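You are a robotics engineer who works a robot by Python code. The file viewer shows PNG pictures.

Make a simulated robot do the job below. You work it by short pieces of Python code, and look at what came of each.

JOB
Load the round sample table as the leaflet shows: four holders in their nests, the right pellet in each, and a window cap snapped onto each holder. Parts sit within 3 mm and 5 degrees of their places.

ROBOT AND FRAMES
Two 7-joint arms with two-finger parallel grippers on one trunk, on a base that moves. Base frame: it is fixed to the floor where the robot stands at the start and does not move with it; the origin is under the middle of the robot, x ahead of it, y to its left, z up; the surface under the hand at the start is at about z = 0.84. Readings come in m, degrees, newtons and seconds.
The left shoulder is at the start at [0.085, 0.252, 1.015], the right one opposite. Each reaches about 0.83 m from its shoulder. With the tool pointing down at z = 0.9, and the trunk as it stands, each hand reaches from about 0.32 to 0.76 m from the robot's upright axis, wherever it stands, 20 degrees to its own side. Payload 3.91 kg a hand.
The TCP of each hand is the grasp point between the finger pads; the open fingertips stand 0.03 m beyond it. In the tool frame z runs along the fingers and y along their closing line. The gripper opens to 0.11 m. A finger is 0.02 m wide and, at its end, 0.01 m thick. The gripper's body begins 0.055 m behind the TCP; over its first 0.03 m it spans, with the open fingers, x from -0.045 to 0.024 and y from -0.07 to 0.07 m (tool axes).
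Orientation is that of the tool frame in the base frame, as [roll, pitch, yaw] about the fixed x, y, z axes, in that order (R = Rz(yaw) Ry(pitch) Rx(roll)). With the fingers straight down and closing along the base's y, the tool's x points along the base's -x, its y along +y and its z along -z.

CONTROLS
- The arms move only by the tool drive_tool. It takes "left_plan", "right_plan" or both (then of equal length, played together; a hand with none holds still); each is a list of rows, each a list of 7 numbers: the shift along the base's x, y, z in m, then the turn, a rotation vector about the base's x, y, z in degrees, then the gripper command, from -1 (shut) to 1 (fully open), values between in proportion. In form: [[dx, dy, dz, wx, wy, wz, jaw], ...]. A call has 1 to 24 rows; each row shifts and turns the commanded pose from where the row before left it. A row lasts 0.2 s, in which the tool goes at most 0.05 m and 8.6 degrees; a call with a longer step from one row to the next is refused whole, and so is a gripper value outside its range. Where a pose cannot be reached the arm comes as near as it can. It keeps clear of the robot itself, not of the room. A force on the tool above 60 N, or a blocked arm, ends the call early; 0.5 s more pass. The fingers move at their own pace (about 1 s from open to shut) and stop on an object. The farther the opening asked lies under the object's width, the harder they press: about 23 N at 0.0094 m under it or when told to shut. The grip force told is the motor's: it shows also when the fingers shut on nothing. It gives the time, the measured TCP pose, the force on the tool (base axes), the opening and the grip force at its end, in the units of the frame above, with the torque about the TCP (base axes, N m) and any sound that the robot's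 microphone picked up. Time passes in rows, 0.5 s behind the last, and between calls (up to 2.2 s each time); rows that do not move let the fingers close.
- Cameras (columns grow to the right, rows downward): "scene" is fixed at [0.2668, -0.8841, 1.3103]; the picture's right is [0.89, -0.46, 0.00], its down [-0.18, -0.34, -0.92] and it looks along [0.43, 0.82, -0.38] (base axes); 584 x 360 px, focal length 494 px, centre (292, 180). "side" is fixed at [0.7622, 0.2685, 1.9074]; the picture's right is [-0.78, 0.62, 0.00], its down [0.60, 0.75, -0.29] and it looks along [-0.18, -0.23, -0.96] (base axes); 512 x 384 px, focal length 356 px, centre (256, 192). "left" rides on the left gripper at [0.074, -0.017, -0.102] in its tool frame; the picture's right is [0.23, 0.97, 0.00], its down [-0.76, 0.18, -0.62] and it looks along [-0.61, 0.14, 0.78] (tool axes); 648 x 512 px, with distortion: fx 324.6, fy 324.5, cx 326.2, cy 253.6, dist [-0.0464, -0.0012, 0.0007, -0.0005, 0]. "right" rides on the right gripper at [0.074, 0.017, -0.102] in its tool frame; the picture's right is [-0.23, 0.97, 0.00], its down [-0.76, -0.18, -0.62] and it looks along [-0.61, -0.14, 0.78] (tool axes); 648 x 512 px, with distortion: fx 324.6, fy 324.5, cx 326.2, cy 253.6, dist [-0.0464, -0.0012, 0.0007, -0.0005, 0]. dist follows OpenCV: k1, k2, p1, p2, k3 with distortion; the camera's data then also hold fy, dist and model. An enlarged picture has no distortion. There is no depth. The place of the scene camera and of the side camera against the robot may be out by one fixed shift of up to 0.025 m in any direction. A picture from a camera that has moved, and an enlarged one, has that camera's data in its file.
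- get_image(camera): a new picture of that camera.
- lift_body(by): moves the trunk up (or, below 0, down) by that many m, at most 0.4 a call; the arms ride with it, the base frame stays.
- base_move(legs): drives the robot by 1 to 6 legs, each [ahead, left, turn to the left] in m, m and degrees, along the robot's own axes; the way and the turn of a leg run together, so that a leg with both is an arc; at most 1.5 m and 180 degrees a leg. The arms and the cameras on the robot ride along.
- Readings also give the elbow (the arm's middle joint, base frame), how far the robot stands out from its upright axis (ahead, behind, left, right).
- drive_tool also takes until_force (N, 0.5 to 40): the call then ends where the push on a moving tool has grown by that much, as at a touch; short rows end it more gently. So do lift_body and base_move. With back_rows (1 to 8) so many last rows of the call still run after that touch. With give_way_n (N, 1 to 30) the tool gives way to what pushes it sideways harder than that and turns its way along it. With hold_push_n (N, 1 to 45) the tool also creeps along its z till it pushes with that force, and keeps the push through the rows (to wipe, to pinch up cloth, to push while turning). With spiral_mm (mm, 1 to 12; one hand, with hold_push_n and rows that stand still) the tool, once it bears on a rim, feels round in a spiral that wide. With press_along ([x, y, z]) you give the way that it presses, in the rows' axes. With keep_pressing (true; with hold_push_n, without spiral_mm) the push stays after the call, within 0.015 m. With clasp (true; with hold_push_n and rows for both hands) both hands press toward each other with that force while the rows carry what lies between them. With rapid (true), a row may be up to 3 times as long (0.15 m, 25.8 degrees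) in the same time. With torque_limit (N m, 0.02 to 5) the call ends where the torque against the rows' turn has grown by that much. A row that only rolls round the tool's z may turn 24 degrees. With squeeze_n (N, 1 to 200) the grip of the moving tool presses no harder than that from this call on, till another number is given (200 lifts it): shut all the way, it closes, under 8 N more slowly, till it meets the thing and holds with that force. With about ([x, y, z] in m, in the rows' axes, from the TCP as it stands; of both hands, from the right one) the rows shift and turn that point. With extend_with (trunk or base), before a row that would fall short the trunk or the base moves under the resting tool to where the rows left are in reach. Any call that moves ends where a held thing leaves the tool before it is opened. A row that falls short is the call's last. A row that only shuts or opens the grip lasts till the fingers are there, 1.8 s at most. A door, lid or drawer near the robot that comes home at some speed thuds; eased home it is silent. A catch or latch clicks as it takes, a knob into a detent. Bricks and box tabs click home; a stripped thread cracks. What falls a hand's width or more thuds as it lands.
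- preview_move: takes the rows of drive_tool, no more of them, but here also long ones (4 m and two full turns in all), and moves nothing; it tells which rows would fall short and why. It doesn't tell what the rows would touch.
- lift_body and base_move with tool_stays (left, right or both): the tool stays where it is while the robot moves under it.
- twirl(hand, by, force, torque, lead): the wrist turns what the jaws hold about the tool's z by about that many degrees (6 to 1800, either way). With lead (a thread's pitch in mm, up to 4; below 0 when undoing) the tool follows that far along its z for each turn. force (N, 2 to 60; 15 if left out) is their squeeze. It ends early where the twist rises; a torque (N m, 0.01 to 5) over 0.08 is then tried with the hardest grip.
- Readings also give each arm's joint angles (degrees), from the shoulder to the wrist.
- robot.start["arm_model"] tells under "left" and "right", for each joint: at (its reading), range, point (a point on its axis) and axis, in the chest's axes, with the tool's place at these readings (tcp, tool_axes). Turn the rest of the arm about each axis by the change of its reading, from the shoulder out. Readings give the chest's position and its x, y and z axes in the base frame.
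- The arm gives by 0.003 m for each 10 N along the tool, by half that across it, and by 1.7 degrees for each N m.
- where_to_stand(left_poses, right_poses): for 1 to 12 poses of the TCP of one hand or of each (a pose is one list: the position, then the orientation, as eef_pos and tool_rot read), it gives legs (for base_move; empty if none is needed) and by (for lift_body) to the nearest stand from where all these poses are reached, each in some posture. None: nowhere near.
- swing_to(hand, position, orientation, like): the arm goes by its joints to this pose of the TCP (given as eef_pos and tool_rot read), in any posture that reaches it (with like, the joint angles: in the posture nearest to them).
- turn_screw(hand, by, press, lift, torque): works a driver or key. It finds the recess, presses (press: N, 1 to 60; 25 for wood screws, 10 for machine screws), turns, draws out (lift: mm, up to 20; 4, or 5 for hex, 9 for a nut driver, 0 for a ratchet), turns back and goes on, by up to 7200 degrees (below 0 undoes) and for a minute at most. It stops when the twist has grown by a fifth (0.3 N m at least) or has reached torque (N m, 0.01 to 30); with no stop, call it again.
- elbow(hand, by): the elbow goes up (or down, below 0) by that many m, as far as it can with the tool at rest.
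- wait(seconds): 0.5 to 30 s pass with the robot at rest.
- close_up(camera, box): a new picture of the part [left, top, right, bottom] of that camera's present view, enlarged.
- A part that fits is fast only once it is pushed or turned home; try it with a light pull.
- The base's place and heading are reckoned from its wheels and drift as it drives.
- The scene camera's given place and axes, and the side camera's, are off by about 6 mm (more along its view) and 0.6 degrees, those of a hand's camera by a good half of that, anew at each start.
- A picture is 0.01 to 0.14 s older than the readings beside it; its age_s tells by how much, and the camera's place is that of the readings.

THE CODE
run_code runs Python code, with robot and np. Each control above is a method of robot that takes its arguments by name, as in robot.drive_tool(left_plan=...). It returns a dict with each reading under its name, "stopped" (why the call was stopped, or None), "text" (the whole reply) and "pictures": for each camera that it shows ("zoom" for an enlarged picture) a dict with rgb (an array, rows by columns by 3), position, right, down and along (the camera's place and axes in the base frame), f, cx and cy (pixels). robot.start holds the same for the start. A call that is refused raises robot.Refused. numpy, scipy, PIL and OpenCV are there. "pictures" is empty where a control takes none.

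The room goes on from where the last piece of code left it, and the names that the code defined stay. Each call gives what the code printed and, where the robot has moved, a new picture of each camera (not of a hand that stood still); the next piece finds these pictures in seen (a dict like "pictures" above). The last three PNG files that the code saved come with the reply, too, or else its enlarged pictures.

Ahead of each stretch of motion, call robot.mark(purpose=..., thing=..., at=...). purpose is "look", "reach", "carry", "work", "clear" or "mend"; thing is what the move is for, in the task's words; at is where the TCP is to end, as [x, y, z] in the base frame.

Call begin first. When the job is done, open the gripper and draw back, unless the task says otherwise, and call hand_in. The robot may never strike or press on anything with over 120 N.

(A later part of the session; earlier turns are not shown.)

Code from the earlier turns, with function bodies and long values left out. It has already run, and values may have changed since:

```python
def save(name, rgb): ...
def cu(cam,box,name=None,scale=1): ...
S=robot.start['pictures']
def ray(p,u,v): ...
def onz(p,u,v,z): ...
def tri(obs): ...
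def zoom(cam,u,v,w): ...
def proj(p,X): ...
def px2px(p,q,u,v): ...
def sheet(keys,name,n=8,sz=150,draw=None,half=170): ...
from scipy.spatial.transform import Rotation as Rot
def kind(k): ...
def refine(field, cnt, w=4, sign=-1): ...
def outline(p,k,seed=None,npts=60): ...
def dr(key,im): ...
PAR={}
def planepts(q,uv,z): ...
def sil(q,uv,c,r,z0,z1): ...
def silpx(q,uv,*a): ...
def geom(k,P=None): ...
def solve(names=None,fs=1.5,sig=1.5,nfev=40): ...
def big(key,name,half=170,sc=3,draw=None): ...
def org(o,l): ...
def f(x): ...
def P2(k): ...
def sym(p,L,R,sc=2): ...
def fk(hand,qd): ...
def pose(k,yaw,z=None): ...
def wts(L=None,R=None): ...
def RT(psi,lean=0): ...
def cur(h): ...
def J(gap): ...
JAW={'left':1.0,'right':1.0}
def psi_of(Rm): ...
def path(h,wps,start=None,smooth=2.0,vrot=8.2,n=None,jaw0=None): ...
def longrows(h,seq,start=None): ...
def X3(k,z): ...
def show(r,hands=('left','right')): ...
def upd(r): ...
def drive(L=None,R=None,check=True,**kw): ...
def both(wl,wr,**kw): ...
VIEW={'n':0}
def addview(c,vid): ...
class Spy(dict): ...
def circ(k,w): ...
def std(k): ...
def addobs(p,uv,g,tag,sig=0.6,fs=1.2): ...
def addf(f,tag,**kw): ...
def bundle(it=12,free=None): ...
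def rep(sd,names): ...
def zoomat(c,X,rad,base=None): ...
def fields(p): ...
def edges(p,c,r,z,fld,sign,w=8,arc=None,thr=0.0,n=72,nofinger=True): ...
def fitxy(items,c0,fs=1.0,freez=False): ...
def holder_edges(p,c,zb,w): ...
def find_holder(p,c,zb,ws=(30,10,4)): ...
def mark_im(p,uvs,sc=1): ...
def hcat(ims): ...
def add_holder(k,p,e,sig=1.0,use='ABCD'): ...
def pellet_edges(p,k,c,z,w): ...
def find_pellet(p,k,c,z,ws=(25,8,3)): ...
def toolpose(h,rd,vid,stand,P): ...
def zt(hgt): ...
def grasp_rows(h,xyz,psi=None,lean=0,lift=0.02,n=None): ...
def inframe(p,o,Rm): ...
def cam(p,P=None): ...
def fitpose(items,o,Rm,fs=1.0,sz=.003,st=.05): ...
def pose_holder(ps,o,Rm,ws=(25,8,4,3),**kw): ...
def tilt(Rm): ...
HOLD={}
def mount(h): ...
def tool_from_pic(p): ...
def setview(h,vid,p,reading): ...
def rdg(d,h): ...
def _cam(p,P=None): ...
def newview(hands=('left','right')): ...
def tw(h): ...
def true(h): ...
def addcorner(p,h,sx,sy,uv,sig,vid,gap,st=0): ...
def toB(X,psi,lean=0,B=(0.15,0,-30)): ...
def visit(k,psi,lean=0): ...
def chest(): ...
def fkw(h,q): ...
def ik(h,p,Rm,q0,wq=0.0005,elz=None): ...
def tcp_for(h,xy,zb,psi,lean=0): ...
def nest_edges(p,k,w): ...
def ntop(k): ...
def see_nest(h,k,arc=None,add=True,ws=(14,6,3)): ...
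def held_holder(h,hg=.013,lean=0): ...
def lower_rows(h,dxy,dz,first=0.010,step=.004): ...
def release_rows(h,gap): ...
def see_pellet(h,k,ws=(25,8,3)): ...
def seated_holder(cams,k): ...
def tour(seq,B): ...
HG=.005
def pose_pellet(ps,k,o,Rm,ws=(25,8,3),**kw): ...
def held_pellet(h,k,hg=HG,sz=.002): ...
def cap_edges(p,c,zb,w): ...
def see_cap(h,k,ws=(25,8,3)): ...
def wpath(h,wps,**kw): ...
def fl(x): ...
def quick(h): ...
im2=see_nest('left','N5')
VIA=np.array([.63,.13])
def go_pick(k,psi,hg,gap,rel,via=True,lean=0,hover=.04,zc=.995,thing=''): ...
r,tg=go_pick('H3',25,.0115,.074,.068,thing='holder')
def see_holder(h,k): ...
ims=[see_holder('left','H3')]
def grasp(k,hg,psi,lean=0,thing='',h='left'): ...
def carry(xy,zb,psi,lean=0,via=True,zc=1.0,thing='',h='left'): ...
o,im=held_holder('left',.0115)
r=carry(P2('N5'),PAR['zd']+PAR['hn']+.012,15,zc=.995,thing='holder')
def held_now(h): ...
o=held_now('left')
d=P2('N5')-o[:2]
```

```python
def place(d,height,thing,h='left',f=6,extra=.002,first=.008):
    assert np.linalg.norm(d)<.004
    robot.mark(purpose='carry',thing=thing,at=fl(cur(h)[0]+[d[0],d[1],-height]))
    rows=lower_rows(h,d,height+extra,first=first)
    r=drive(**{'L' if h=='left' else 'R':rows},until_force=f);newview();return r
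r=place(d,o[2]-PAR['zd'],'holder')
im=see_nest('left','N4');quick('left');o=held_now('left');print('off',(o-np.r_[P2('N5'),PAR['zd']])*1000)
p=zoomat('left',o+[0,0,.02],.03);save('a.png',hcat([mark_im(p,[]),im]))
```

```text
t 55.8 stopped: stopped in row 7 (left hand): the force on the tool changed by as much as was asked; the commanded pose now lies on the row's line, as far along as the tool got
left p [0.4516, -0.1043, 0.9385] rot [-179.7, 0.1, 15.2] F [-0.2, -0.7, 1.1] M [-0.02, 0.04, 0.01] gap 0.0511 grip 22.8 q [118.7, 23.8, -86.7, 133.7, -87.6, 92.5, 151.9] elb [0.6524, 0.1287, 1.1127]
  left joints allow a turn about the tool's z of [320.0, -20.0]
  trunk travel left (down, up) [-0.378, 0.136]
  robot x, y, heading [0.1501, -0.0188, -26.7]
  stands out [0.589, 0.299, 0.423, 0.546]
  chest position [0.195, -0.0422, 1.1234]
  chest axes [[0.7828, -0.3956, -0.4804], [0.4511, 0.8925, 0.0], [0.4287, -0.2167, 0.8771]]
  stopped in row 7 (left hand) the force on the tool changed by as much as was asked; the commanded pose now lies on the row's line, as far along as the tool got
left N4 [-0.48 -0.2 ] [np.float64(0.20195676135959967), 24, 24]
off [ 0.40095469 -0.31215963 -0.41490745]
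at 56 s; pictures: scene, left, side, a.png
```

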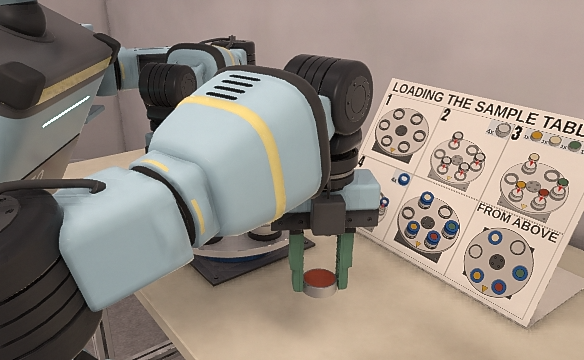

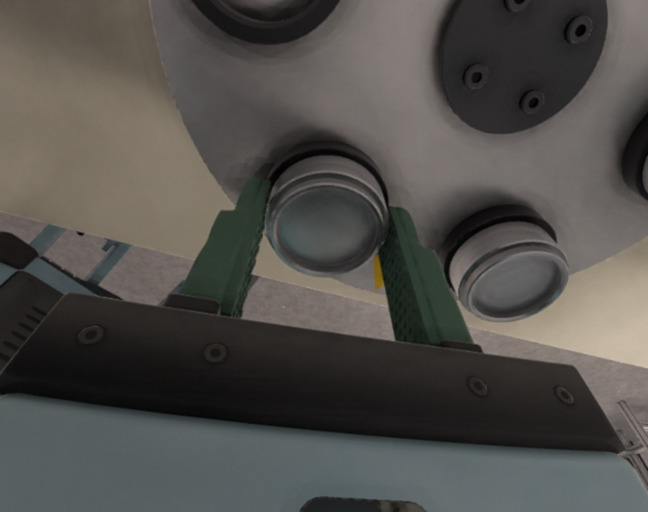

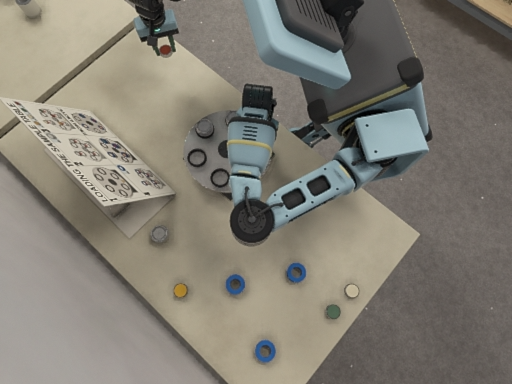

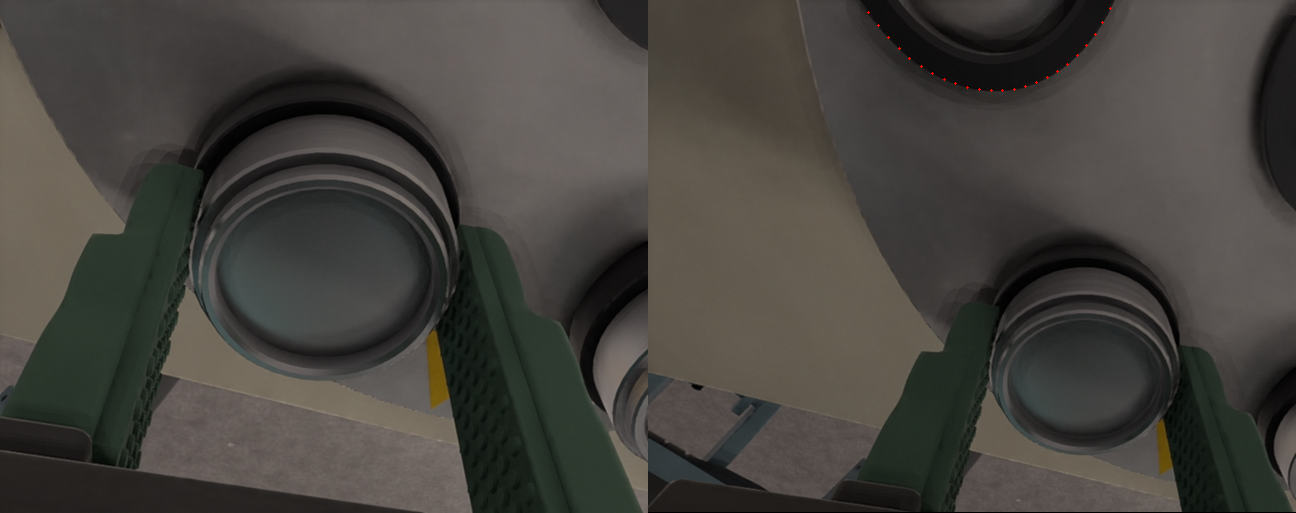

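```python
q=cam(S['side']);qs=cam(S['scene'])
FLb=onz(q,175,196,PAR['z0']);BLb=onz(q,131,237,PAR['z0']);TOP=tri([(qs,392,78),(q,103,206)])[0];FRb=onz(q,80,113,PAR['z0']);print(FLb,BLb,TOP,FRb)
ax=(FRb-FLb);ax/=np.linalg.norm(ax)
LP=np.array([FLb+(TOP-FLb)*s+ax*t for s in np.linspace(0,1,40) for t in np.linspace(0,.4,41)])
def leafclear(t,Rt):
    Lc=(LP-t)@Rt
    def box(lo,hi): return np.linalg.norm(np.maximum(np.maximum(np.array(lo)-Lc,Lc-np.array(hi)),0),axis=1).min()
    return min(box([-.01,-.06,-.055],[.01,.06,.03]),box([-.05,-.072,-.13],[.03,.072,-.055]),box([0,-.045,-.15],[.1,.02,-.08]),np.linalg.norm(Lc-[0,0,-.19],axis=1).min()-.07)
def sim(h,rows):
    t,Rt=tw(h);out=[]
    for r_ in rows:
        t=t+r_[:3];Rt=Rot.from_rotvec(r_[3:6],degrees=True).as_matrix()@Rt;out.append((t,Rt))
    return out
psi,lean=98,16;Rg=RT(psi,lean)
g4=np.r_[P2('H4'),PAR['z0']+.0135]-Rg@[0,0,PAR['fz']];hov=g4-Rg[:,2]*.04
JAW['left']=J(.068)
w=[dict(dp=[0,0,.035],v=.022),dict(p=[.64,0.0,.995],psi=45,lean=6,jaw=J(.074)),dict(p=hov+[-.012,.03,.035],psi=psi,lean=lean),dict(p=hov,v=.02)]
L=release_rows('left',.068)+wpath('left',w,smooth=2.5);print(len(L))
print([round(leafclear(*x),3) for x in sim('left',L)],leafclear(g4,Rg))
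print(robot.preview_move(left_plan=L)['text'])
```

```text
[ 0.75100983 -0.13744694  0.84087809] [ 0.92683007 -0.11467262  0.84087809] [ 0.8924561  -0.11896344  1.10576292] [ 0.83266095 -0.57335652  0.84087809]
19
[np.float64(0.261), np.float64(0.263), np.float64(0.268), np.float64(0.263), np.float64(0.247), np.float64(0.214), np.float64(0.184), np.float64(0.159), np.float64(0.14), np.float64(0.118), np.float64(0.1), np.float64(0.081), np.float64(0.069), np.float64(0.075), np.float64(0.078), np.float64(0.07), np.float64(0.058), np.float64(0.05), np.float64(0.047)] 0.03576349257540257
every row is in reach
at 56 s; pictures: scene, side
```

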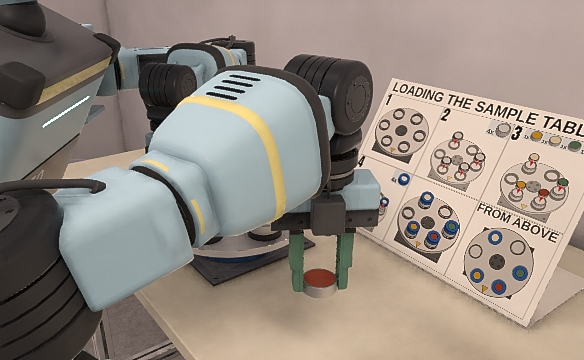

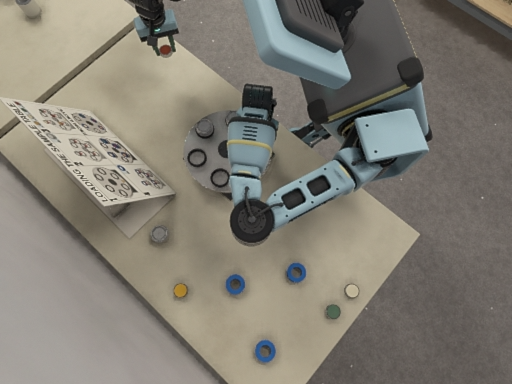

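```python
robot.mark(purpose='reach',thing='holder',at=fl(hov))
r=drive(L=L);newview()
im=see_holder('left','H4');quick('left');print(tw('left')[0],hov)
ps=zoomat('side',hov+[0,0,.08],.09);save('a.png',hcat([im,mark_im(ps,[])]))
```

```text
t 60.3 stopped: None
left p [0.8511, -0.0425, 0.9219] rot [179.7, 15.9, 97.6] F [-0.7, 0.3, -0.2] M [0.03, -0.01, 0.03] gap 0.0732 grip 0.1 q [111.5, 44.3, -80.4, 74.6, -89.4, 78.9, 153.6] elb [0.6479, 0.2483, 1.0909]
  left joints allow a turn about the tool's z of [320.0, -10.0]
  trunk travel left (down, up) [-0.378, 0.136]
  robot x, y, heading [0.1501, -0.0188, -26.7]
  stands out [0.687, 0.298, 0.534, 0.546]
  chest position [0.1939, -0.0424, 1.1265]
  chest axes [[0.7843, -0.3963, -0.4774], [0.4511, 0.8925, 0.0001], [0.426, -0.2154, 0.8787]]
H4 [-0.02  0.58] [np.float64(0.4987340594703036), 122, 130]
[ 0.85012238 -0.04441667  0.92058577] [ 0.85002251 -0.04363092  0.92097145]
at 60 s; pictures: scene, left, side, a.png
```

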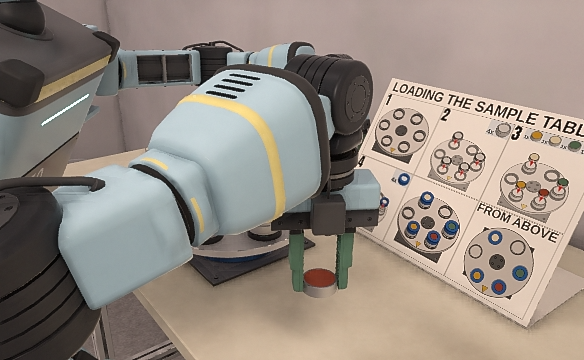

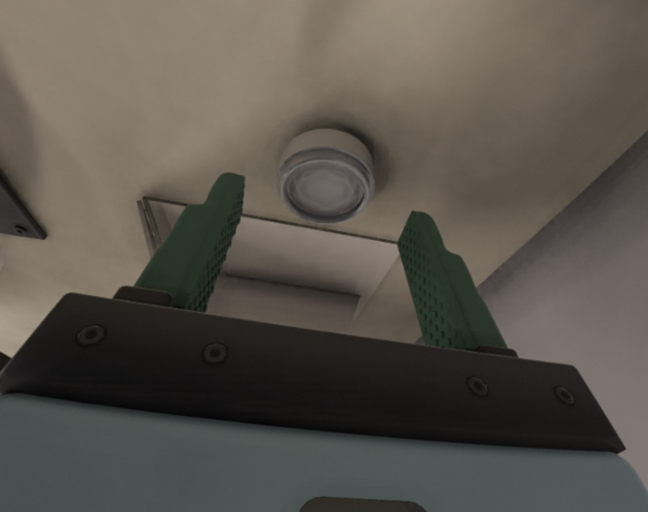

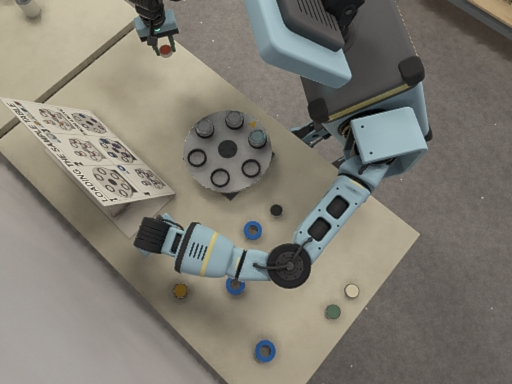

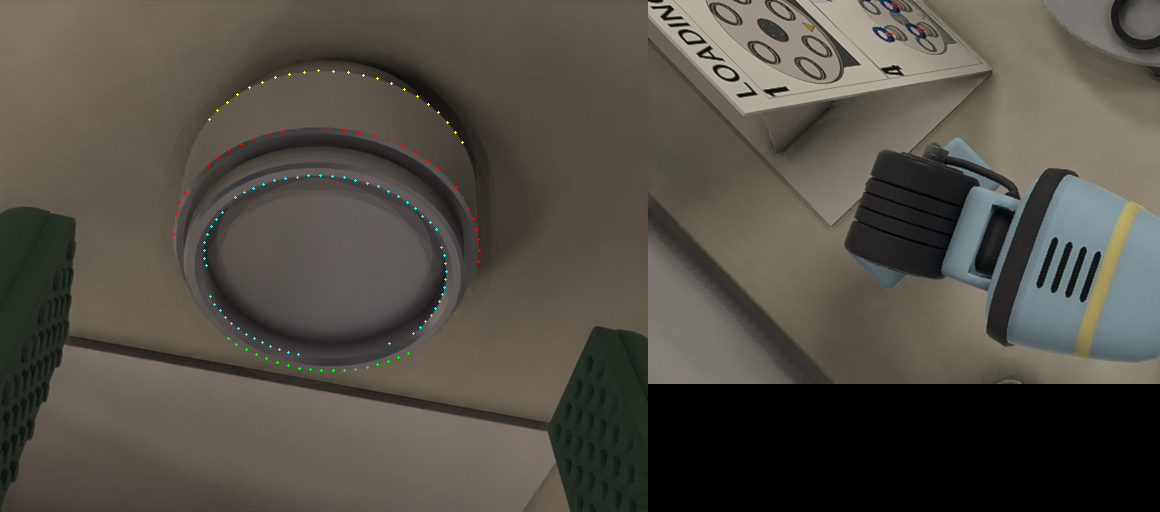

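```python
g4=np.r_[P2('H4'),PAR['z0']+.0135]-Rg@[0,0,PAR['fz']]+[0,-.0015,0]
L=wpath('left',[dict(p=g4,psi=98,lean=16,v=.015)])
L+=[[0,0,0,0,0,0,JAW['left']],[0,0,0,0,0,0,-1.],[0,0,.005,0,0,0,-1],[0,.003,.012,0,0,0,-1]]
robot.mark(purpose='reach',thing='holder',at=fl(g4))
r=drive(L=L);newview();HOLD.pop('left',None);assert r['stopped'] is None and r['left_finger_gap']>.045
o,im=held_holder('left',.0135);save('a.png',im)
tg=tcp_for('left',P2('N3'),PAR['zd']+PAR['hn']+.012,45,16);t=tw('left')[0]
w=[dict(p=t+[-.01,.025,.04],psi=92,v=.025),dict(p=[.76,0.01,.99],psi=62,v=.035),dict(p=np.r_[tg[:2],.995],psi=45,v=.035),dict(p=tg,v=.014)]
L=wpath('left',w,smooth=2.5);print([round(float(leafclear(*x)),3) for x in sim('left',L)]);print(robot.preview_move(left_plan=L)['text'])
```

```text
t 63.1 stopped: None
left p [0.8498, -0.052, 0.9007] rot [-179.9, 16.3, 98.2] F [-0.9, 0.1, -1.4] M [0.04, -0.03, -0.03] gap 0.0502 grip 22.8 q [109.4, 43.0, -80.3, 73.3, -90.2, 76.8, 153.8] elb [0.6501, 0.2422, 1.0773]
  left joints allow a turn about the tool's z of [320.0, -10.0]
  trunk travel left (down, up) [-0.378, 0.136]
  robot x, y, heading [0.1501, -0.0188, -26.7]
  stands out [0.691, 0.298, 0.528, 0.546]
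  chest position [0.1941, -0.0424, 1.1265]
  chest axes [[0.7842, -0.3963, -0.4775], [0.4511, 0.8925, 0.0], [0.4261, -0.2153, 0.8787]]
left in hand [ 5.4   0.72 42.04] tilt [-1.8  1.1] 0.63 world [ 0.8511 -0.0586  0.8582]
[0.042, 0.05, 0.061, 0.07, 0.069, 0.069, 0.078, 0.086, 0.087, 0.097, 0.112, 0.126, 0.131, 0.127, 0.124, 0.123]
every row is in reach
at 63 s; pictures: scene, left, side, a.png
```

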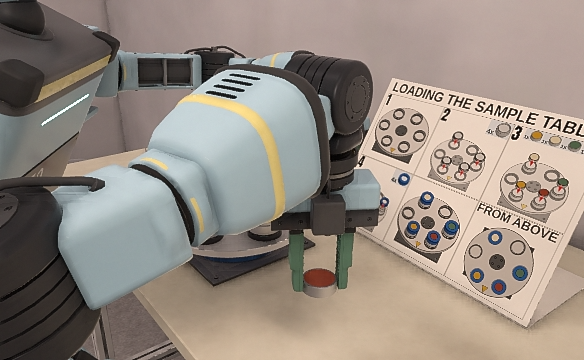

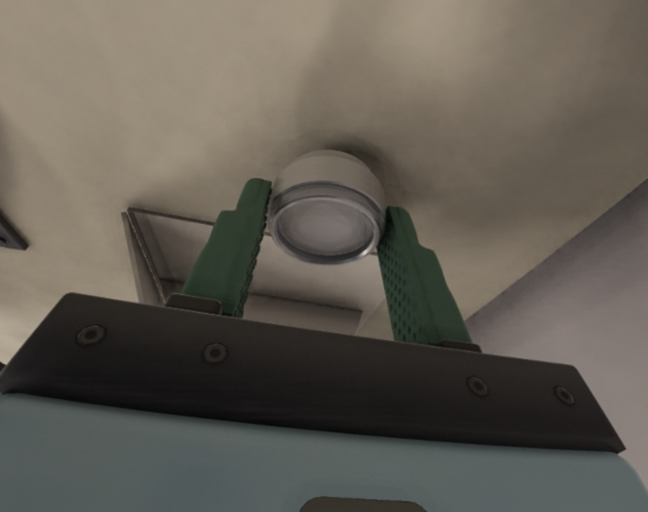

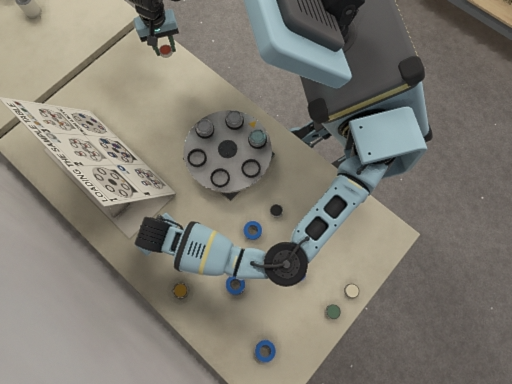

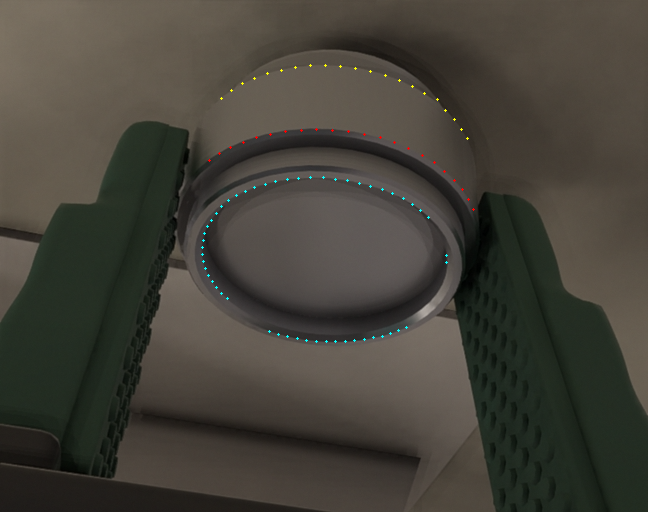

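```python
t,Rt=tw('left');o0=t+Rt@HOLD['left'][0];p=zoomat('left',o0+[0,0,.02],.024);p['F']=fields(p)
def refit_holder(p,o,Rm):
    for w in(6,4,3):
        pf_=inframe(p,o,Rm);z=np.zeros(2)
        es=[edges(pf_,z,PAR['rA'],PAR['hA'],'BR',-1,w,arc=(0,70),thr=.008),edges(pf_,z,PAR['rA'],PAR['hB'],'L',-1,w,arc=(0,50),thr=.008),
            edges(pf_,z,PAR['rC'],PAR['hC'],'L',1,w,arc=(0,100),thr=.02),edges(pf_,z,PAR['rD'],PAR['hD'],'L',0,min(w,3),arc=(180,60),thr=.02)]
        items=[(p,e,PAR[r_],PAR[h_],PAR[h_]) for e,r_,h_ in zip(es,['rA','rA','rC','rD'],['hA','hB','hC','hD'])]
        o,Rm,s=fitpose(items,o,Rm,sz=.002)
    return o,Rm,s,es
o,R1,s,es=refit_holder(p,np.r_[o0[:2],o0[2]],np.eye(3));print((Rt.T@(o-t)*1000).round(2),tilt(R1),s,o)
def overlay(p,o,Rm,rings,sc=2,n=40):
    a=np.linspace(0,2*np.pi,n,endpoint=False)
    return mark_im(p,[proj(cam(p),o+np.c_[r_*np.cos(a),r_*np.sin(a),0*a+h_]@Rm.T) for r_,h_ in rings],sc)
save('a.png',overlay(p,o,R1,[(PAR['rA'],PAR['hA']),(PAR['rD'],PAR['hD']),(PAR['rA'],PAR['hB']),(PAR['rC'],PAR['hC']),(.0223,.0024)]))
```

```text
[ 5.39 -0.16 43.72] [0.15 0.13] 0.26 [ 0.85024761 -0.05922563  0.85655528]
at 63 s; pictures: a.png
```

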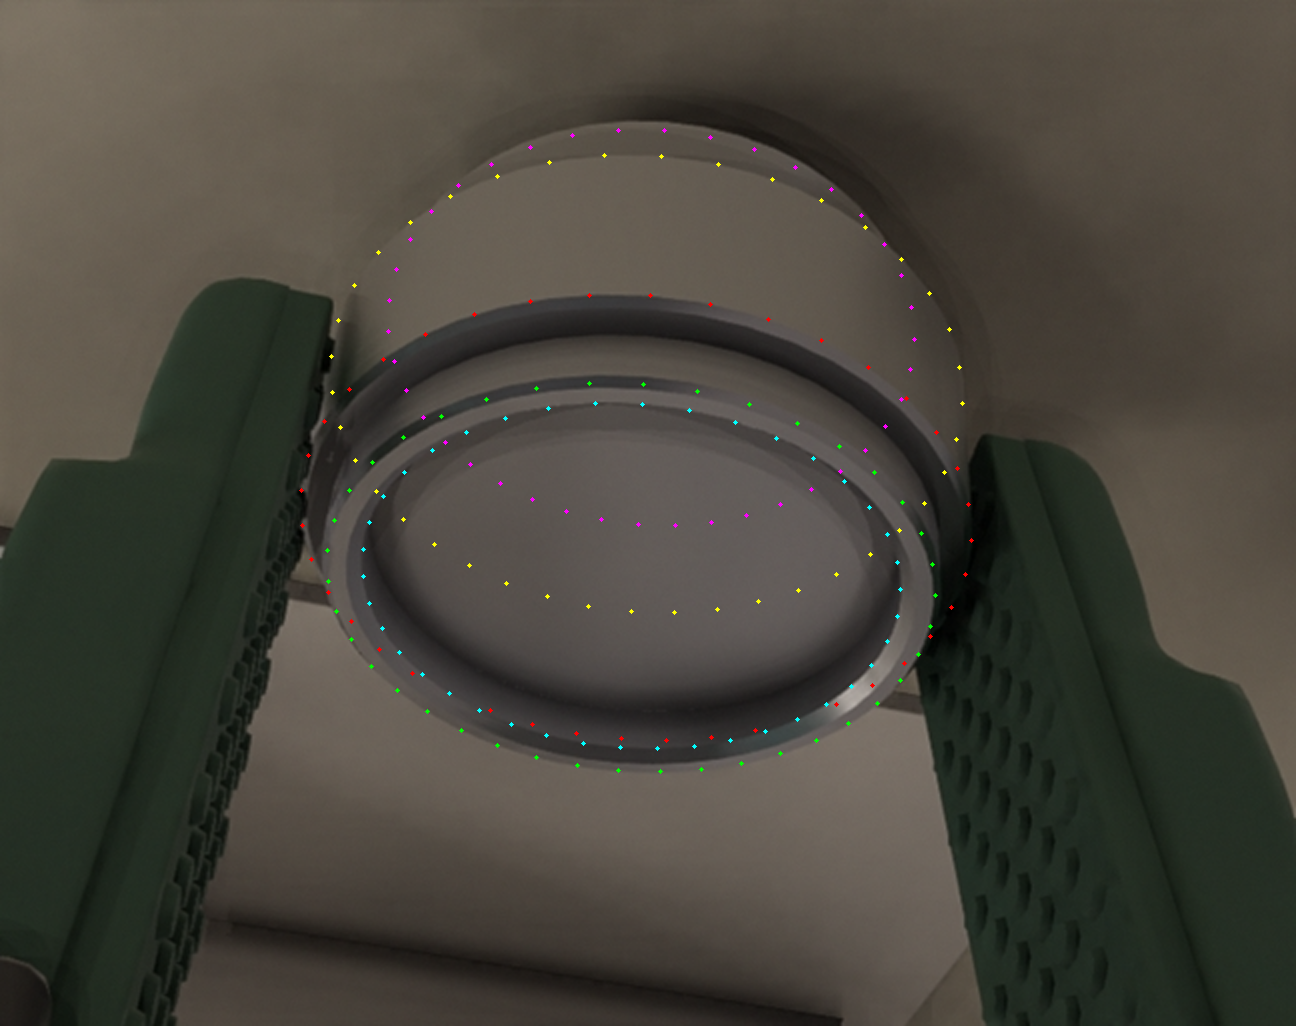

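```python
HOLD['left']=(Rt.T@(o-t),Rt.T@R1)
tg=tcp_for('left',P2('N3'),PAR['zd']+PAR['hn']+.012,45,16)
w=[dict(p=t+[-.01,.025,.04],psi=92,v=.025),dict(p=[.76,0.01,.99],psi=62,v=.035),dict(p=np.r_[tg[:2],.995],psi=45,v=.035),dict(p=tg,v=.014)]
L=wpath('left',w,smooth=2.5)
robot.mark(purpose='carry',thing='holder',at=fl(tg))
r=drive(L=L);newview()
ims=[see_nest('left','N3',(0,65)),see_nest('left','N4'),see_nest('left','N2')];save('b.png',hcat(ims))
t,Rt=tw('left');o0=held_now('left');p=zoomat('left',o0+[0,0,.02],.024);p['F']=fields(p)
o,R1,s,es=refit_holder(p,o0,np.eye(3));print((Rt.T@(o-t)*1000).round(2),tilt(R1),s,o)
save('a.png',overlay(p,o0,Rt@HOLD['left'][1],[(PAR['rA'],PAR['hA']),(PAR['rD'],PAR['hD']),(PAR['rA'],PAR['hB'])],sc=1))
```

```text
t 66.4 stopped: None
left p [0.6234, -0.0708, 0.9631] rot [-180.0, 16.1, 45.3] F [0.8, -0.5, -1.0] M [0.0, -0.01, -0.01] gap 0.0502 grip 23.0 q [113.7, 48.6, -78.3, 114.6, -78.9, 86.7, 138.2] elb [0.6453, 0.27, 1.0997]
  left joints allow a turn about the tool's z of [310.0, -30.0]
  trunk travel left (down, up) [-0.378, 0.136]
  robot x, y, heading [0.1501, -0.0188, -26.7]
  stands out [0.589, 0.298, 0.551, 0.547]
  chest position [0.1946, -0.042, 1.1244]
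  chest axes [[0.7832, -0.3958, -0.4795], [0.4511, 0.8925, 0.0], [0.428, -0.2163, 0.8775]]
left N3 [-0.12  0.68] [np.float64(0.4526157358599381), 19, 22]
left N4 [1.08 0.79] [np.float64(0.5011686171353984), 59, 59]
left N2 [0.67 1.51] [np.float64(0.24547328301270477), 19, 19]
[ 5.42 -0.24 43.49] [ 0.33 -0.13] 0.38 [ 0.61709211 -0.07516309  0.91952574]
at 66 s; pictures: scene, left, side, b.png, a.png
```

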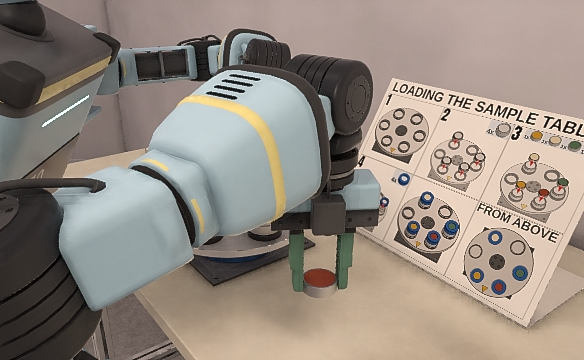

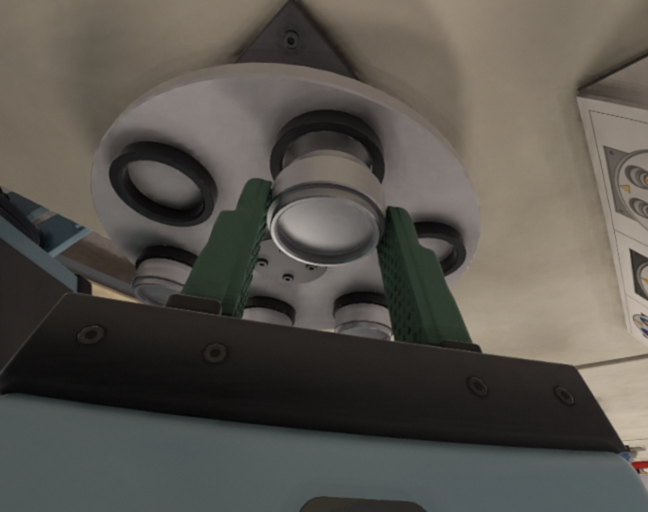

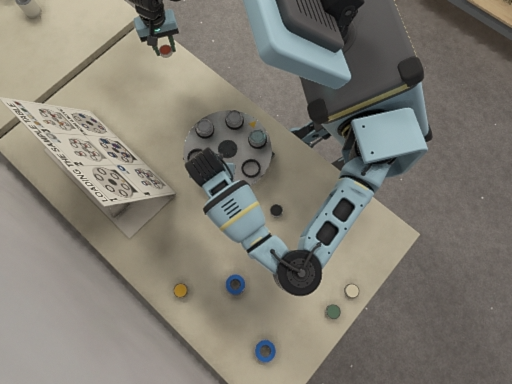

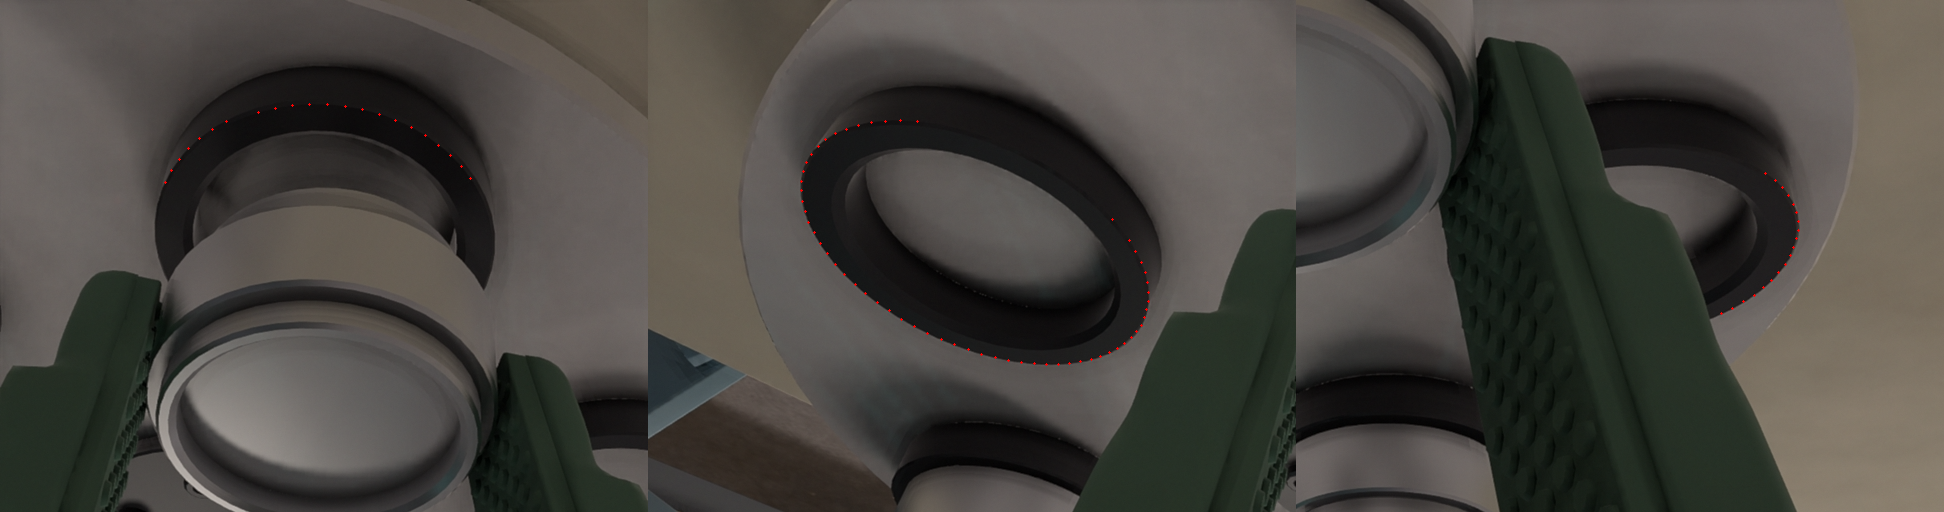

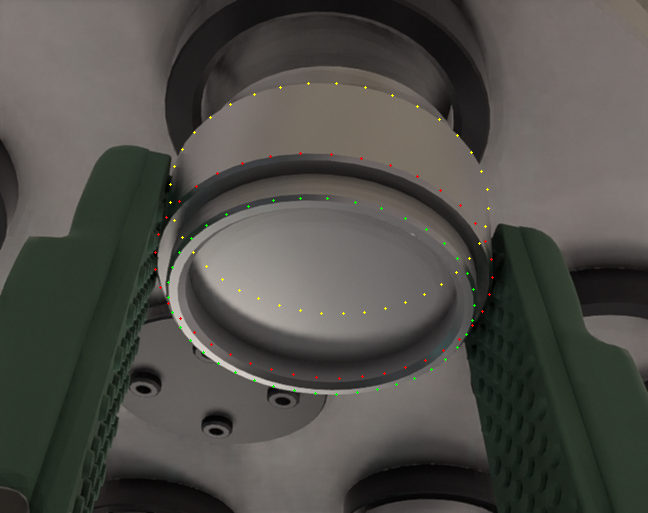

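```python
quick('left');o=held_now('left');d=P2('N3')-o[:2];print('err',d*1000,'height',o[2]-PAR['zd'])
r=place(d,o[2]-PAR['zd'],'holder')
ims=[see_nest('left','N4'),see_nest('left','N2')];quick('left');o=held_now('left');print('off',(o-np.r_[P2('N3'),PAR['zd']])*1000)
p=zoomat('left',o+[0,0,.02],.03);save('a.png',hcat([mark_im(p,[])]+ims))
```

```text
err [-2.0241834  -0.07622398] height 0.02113153080813701
t 67.9 stopped: None
left p [0.6222, -0.07, 0.9426] rot [-180.0, 16.2, 45.3] F [-0.3, 0.9, 3.9] M [-0.03, 0.04, -0.04] gap 0.0502 grip 23.1 q [111.4, 48.9, -79.3, 115.1, -81.2, 84.8, 137.8] elb [0.6418, 0.2743, 1.0899]
  left joints allow a turn about the tool's z of [310.0, -30.0]
  trunk travel left (down, up) [-0.378, 0.136]
  robot x, y, heading [0.1501, -0.0188, -26.7]
  stands out [0.589, 0.298, 0.552, 0.546]
  chest position [0.1945, -0.0418, 1.1245]
  chest axes [[0.7833, -0.3958, -0.4793], [0.451, 0.8925, -0.0001], [0.4278, -0.2161, 0.8777]]
left N4 [2.32 0.84] [np.float64(0.24090127600840439), 41, 45]
left N2 [0.76 1.96] [np.float64(0.5016151005214994), 22, 25]
off [0.81701495 0.33190094 0.33566997]
at 68 s; pictures: scene, left, side, a.png
```

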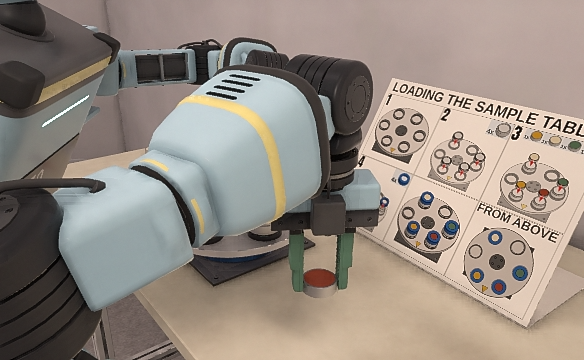

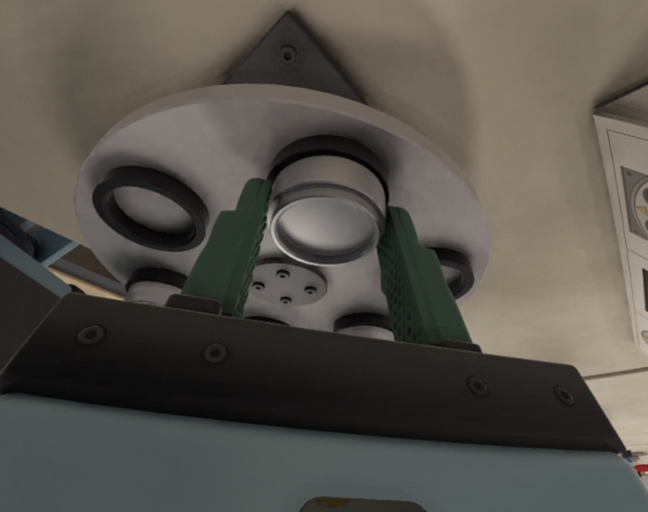

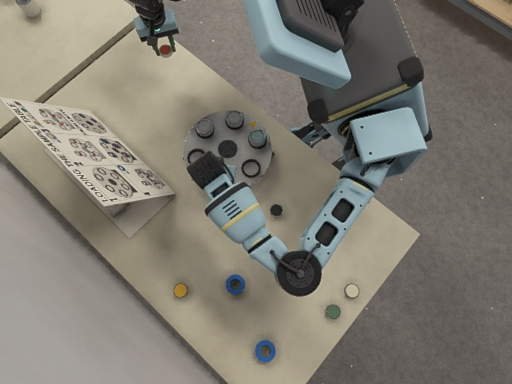

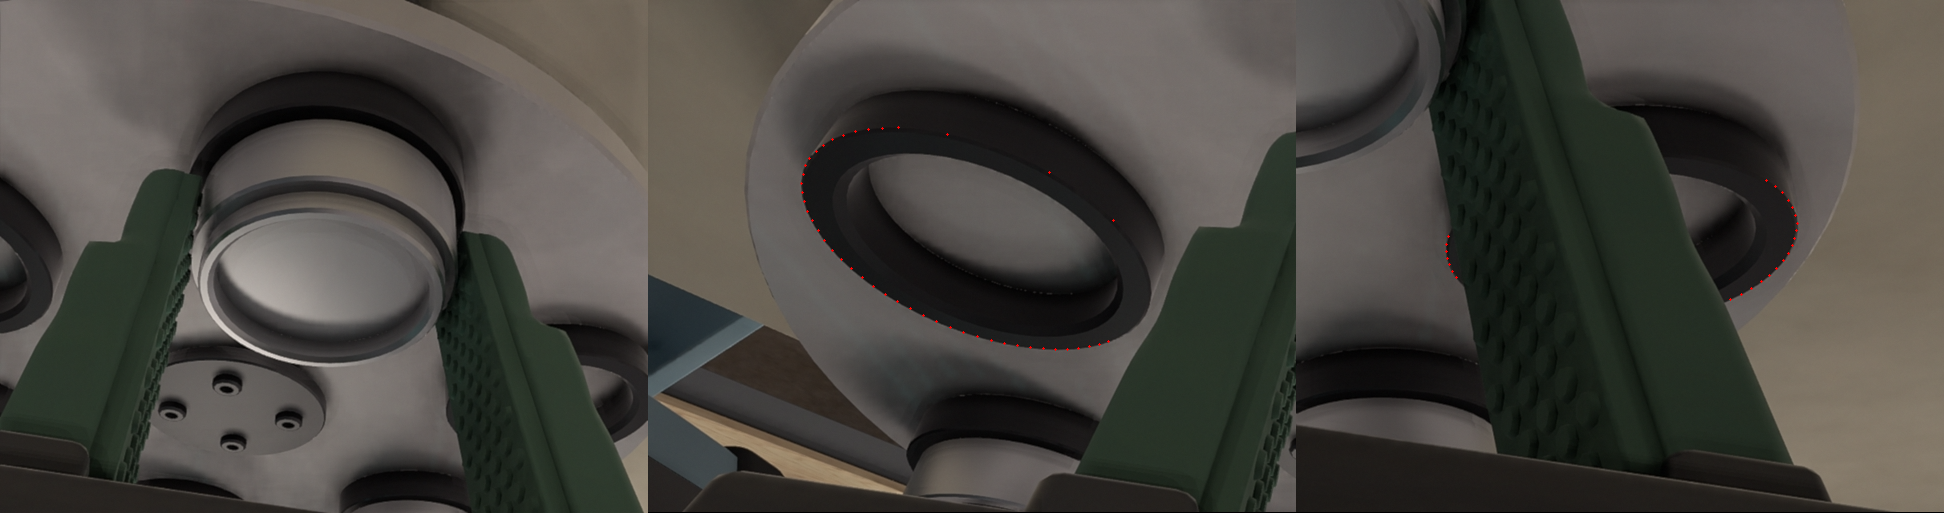

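```python
o,im=held_pellet('right','red')
HP=.0255
tl=X3('yellow',zt(HG)+.035)
JAW['left']=J(.068)
wl=[dict(dp=[.007,.007,.035],v=.022),dict(p=[.74,.02,.99],psi=52,lean=7,jaw=J(.06)),dict(p=tl+[-.005,0,.035],psi=60,lean=0),dict(p=tl,v=.022)]
L=release_rows('left',.068)+wpath('left',wl,smooth=2.5)
tr=tcp_for('right',P2('N0'),PAR['zd']+.030+.012,68)
wr=[dict(t=3),dict(p=np.r_[tr[:2],1.003],psi=68,lean=0,v=.04),dict(p=tr,v=.014)]
R=[[0,0,0,0,0,0,-1.]]+wpath('right',wr,smooth=2.5,n=len(L)-1)
print(len(L),np.abs(np.array(R)[:,:3]).max(),min(leafclear(*x) for x in sim('left',L)))
robot.mark(purpose='carry',thing='red pellet',at=fl(tr))
r=drive(L,R);newview()
ims=[see_pellet('left','yellow')];quick('left');print(tw('left')[0],tl)
o,im=held_pellet('right','red');ims.append(im)
p=zoomat('right',np.r_[P2('N0'),PAR['zd']+.03],.024)
RINGS=[(PAR['rA'],PAR['hA']),(PAR['rD'],PAR['hD']),(PAR['rA'],PAR['hB']),(PAR['rC'],PAR['hC']),(PAR['rT'],PAR['hn'])]
save('a.png',hcat(ims));save('b.png',overlay(p,np.r_[P2('N0'),PAR['zd']],np.eye(3),RINGS))
```

```text
right red in hand [ 0.49 -0.   33.2 ] tilt [0.11 0.3 ] 0.16 world [ 0.5047 -0.4889  0.9667]
14 0.04552840166461646 0.09662988196766609
t 71.7 stopped: None
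left p [0.898, 0.1071, 0.9077] rot [-179.6, 0.0, 59.9] F [-0.1, 0.4, -0.3] M [0.03, 0.03, -0.02] gap 0.0599 grip 0.0 q [113.2, 49.7, -82.7, 62.3, -94.5, 91.3, 99.2] elb [0.6441, 0.2771, 1.0929]
right p [0.4676, -0.1997, 0.9733] rot [-179.9, -0.1, 68.1] F [-0.4, 0.4, -0.4] M [-0.02, -0.02, 0.01] gap 0.0383 grip 23.0 q [121.1, 17.5, -83.3, 118.1, -84.4, 95.4, 6.3] elb [0.3597, -0.4842, 1.1308]
  left joints allow a turn about the tool's z of [270.0, -70.0]
  right joints allow a turn about the tool's z of [170.0, -170.0]
  trunk travel left (down, up) [-0.379, 0.135]
  robot x, y, heading [0.1501, -0.0188, -26.7]
  stands out [0.669, 0.299, 0.554, 0.384]
  chest position [0.1958, -0.0432, 1.1226]
  chest axes [[0.7826, -0.3955, -0.4807], [0.451, 0.8925, -0.0001], [0.4291, -0.2168, 0.8769]]
left yellow [0.42 1.39] [np.float64(0.5446678419122476), 72, 72]
[0.89713061 0.10549284 0.90811835] [0.89846633 0.1058725  0.91015513]
right red in hand [5.500e-01 1.000e-02 3.321e+01] tilt [0.05 0.13] 0.15 world [ 0.4655 -0.1988  0.9399]
at 72 s; pictures: scene, right, left, side, a.png, b.png
```

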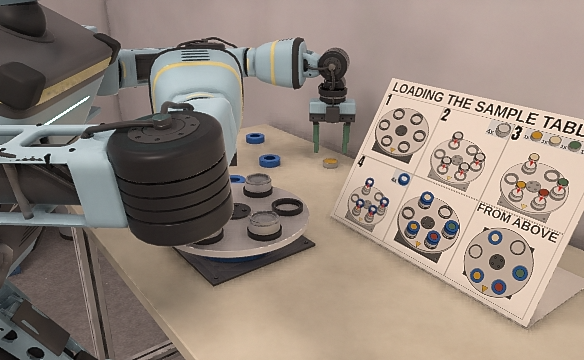

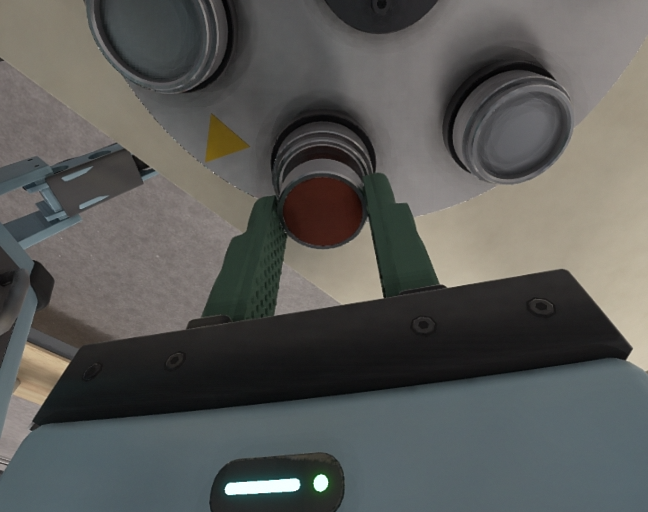

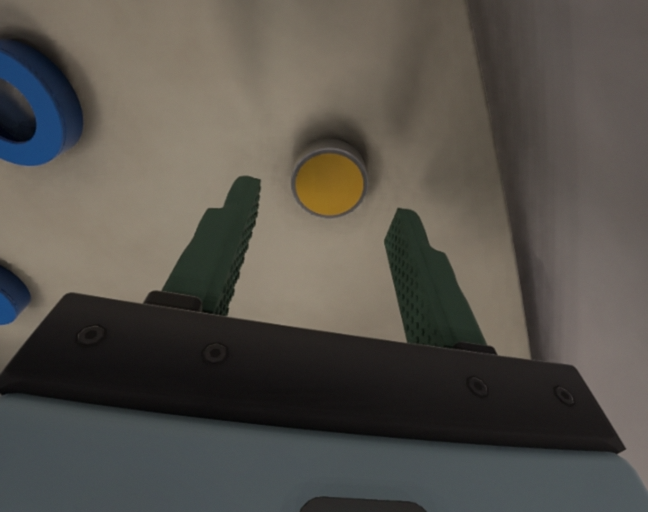

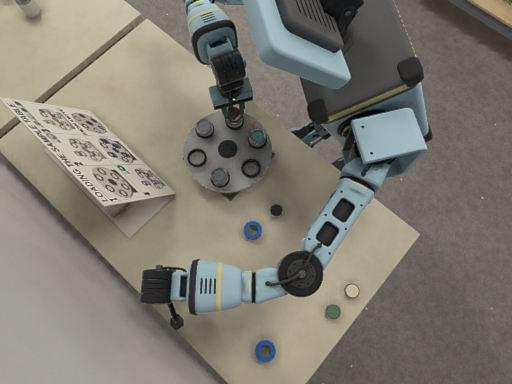

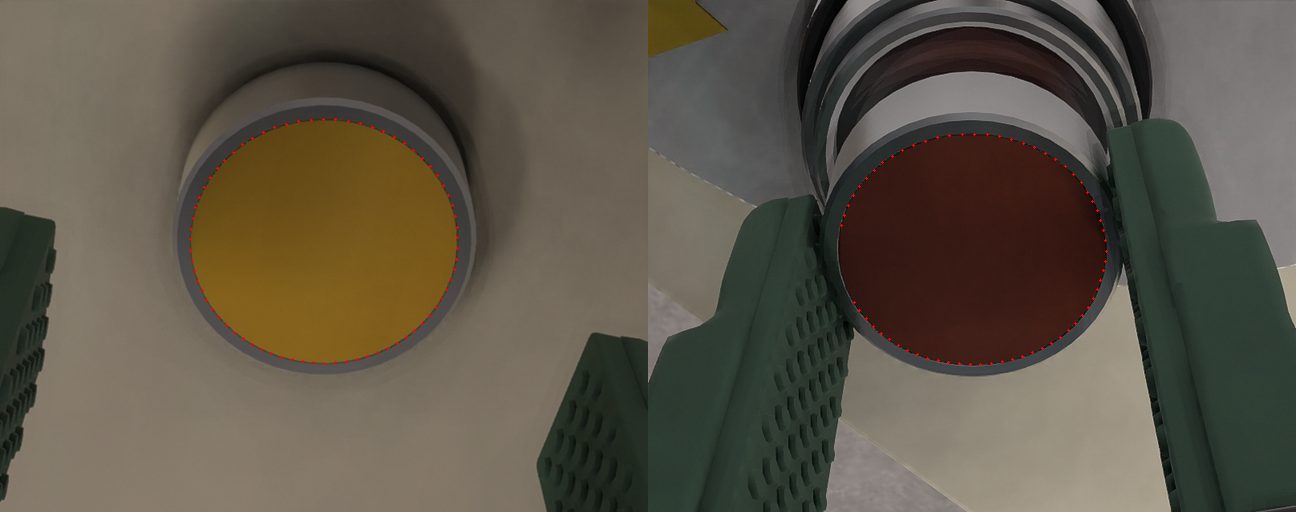

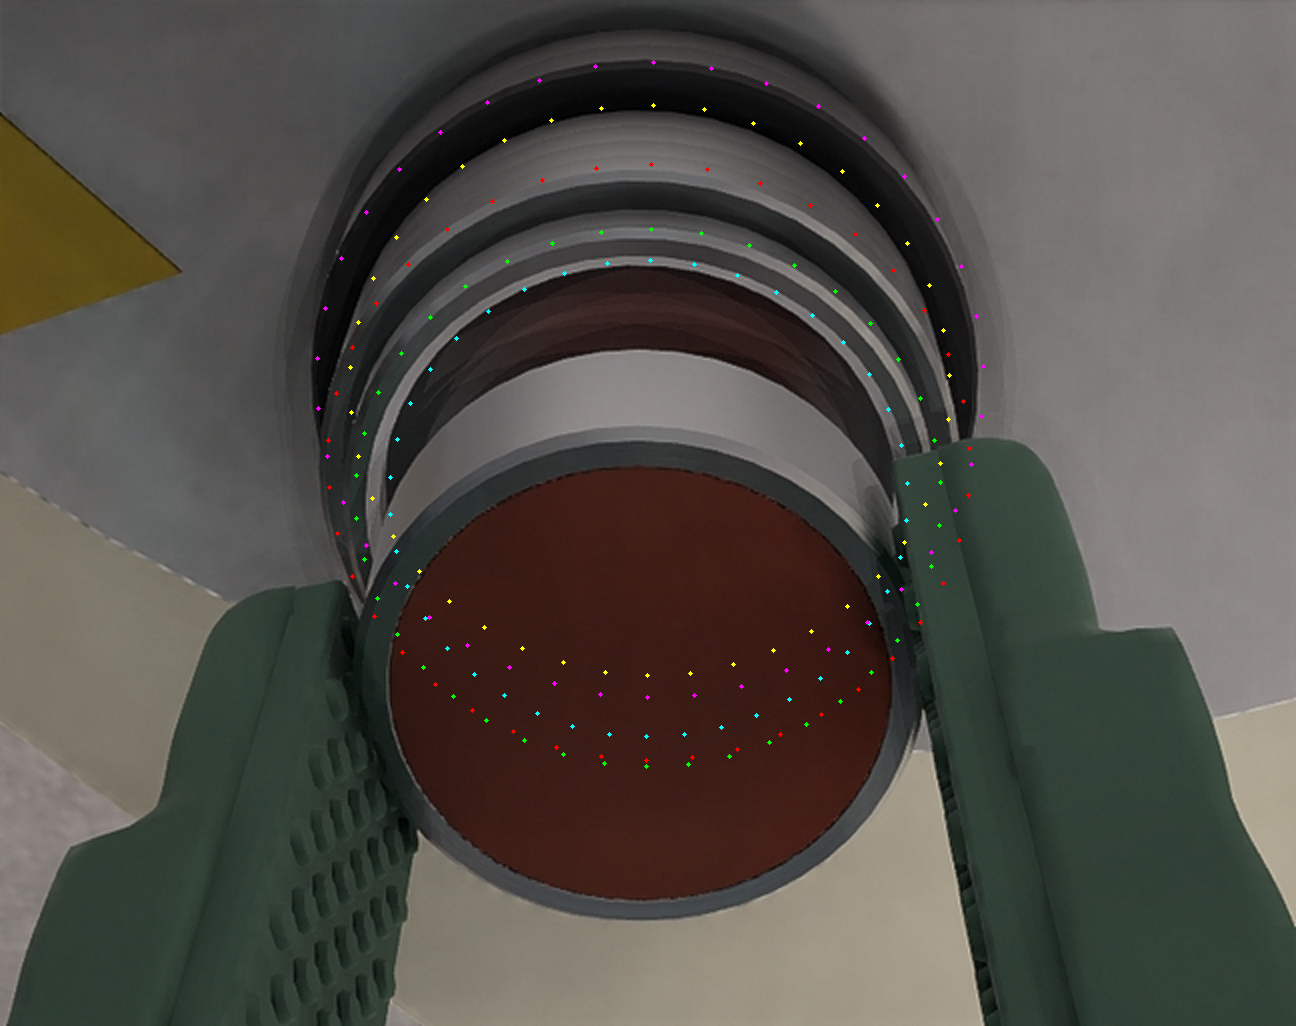

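```python
def target_holder(h,k,arcC=75,pel=False):
    c=P2(k).copy();p=zoomat(h,np.r_[c,PAR['zd']+.028],.024);zd=PAR['zd']
    for w in(10,5,3):
        eB=edges(p,c,PAR['rA'],zd+PAR['hB'],'L',-1,w,arc=(0,55),thr=.04)
        items=[(p,eB,PAR['rA'],zd+PAR['hB'],zd+PAR['hB'])];es=[eB]
        if not pel:
            eC=edges(p,c,PAR['rC'],zd+PAR['hC'],'L',1,w,arc=(0,arcC),thr=.04);es.append(eC)
            items.append((p,eC,PAR['rC'],zd+PAR['hC'],zd+PAR['hC']))
        c,*st=fitxy(items,c)
    print(h,k,'holder off nest',((c-P2(k))*1000).round(2),st,[((fitxy([i],c)[0]-P2(k))*1000).round(2) for i in items])
    return c,mark_im(p,es)[:512]
ims=[see_nest('right','N0',(0,60),ws=(8,4,3)),see_nest('right','N1',(0,60),ws=(8,4,3))];quick('right')
c,im=target_holder('right','N0');o=held_now('right');d=c-o[:2];print('err',d*1000,'height',o[2]-PAR['zd']-HP)
save('a.png',hcat(ims+[im]))
```

```text
right N0 [-0.87  0.13] [np.float64(0.6050926376510907), 16, 20]
right N1 [-0.52 -0.14] [np.float64(0.2969774887251566), 23, 24]
right N0 holder off nest [-0.08  0.08] [np.float64(0.021359387335495913), 51, 51] [array([-0.08,  0.09]), array([-0.08,  0.07])]
err [0.41187258 1.10612262] height 0.015200522357499992
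at 72 s; pictures: a.png
```

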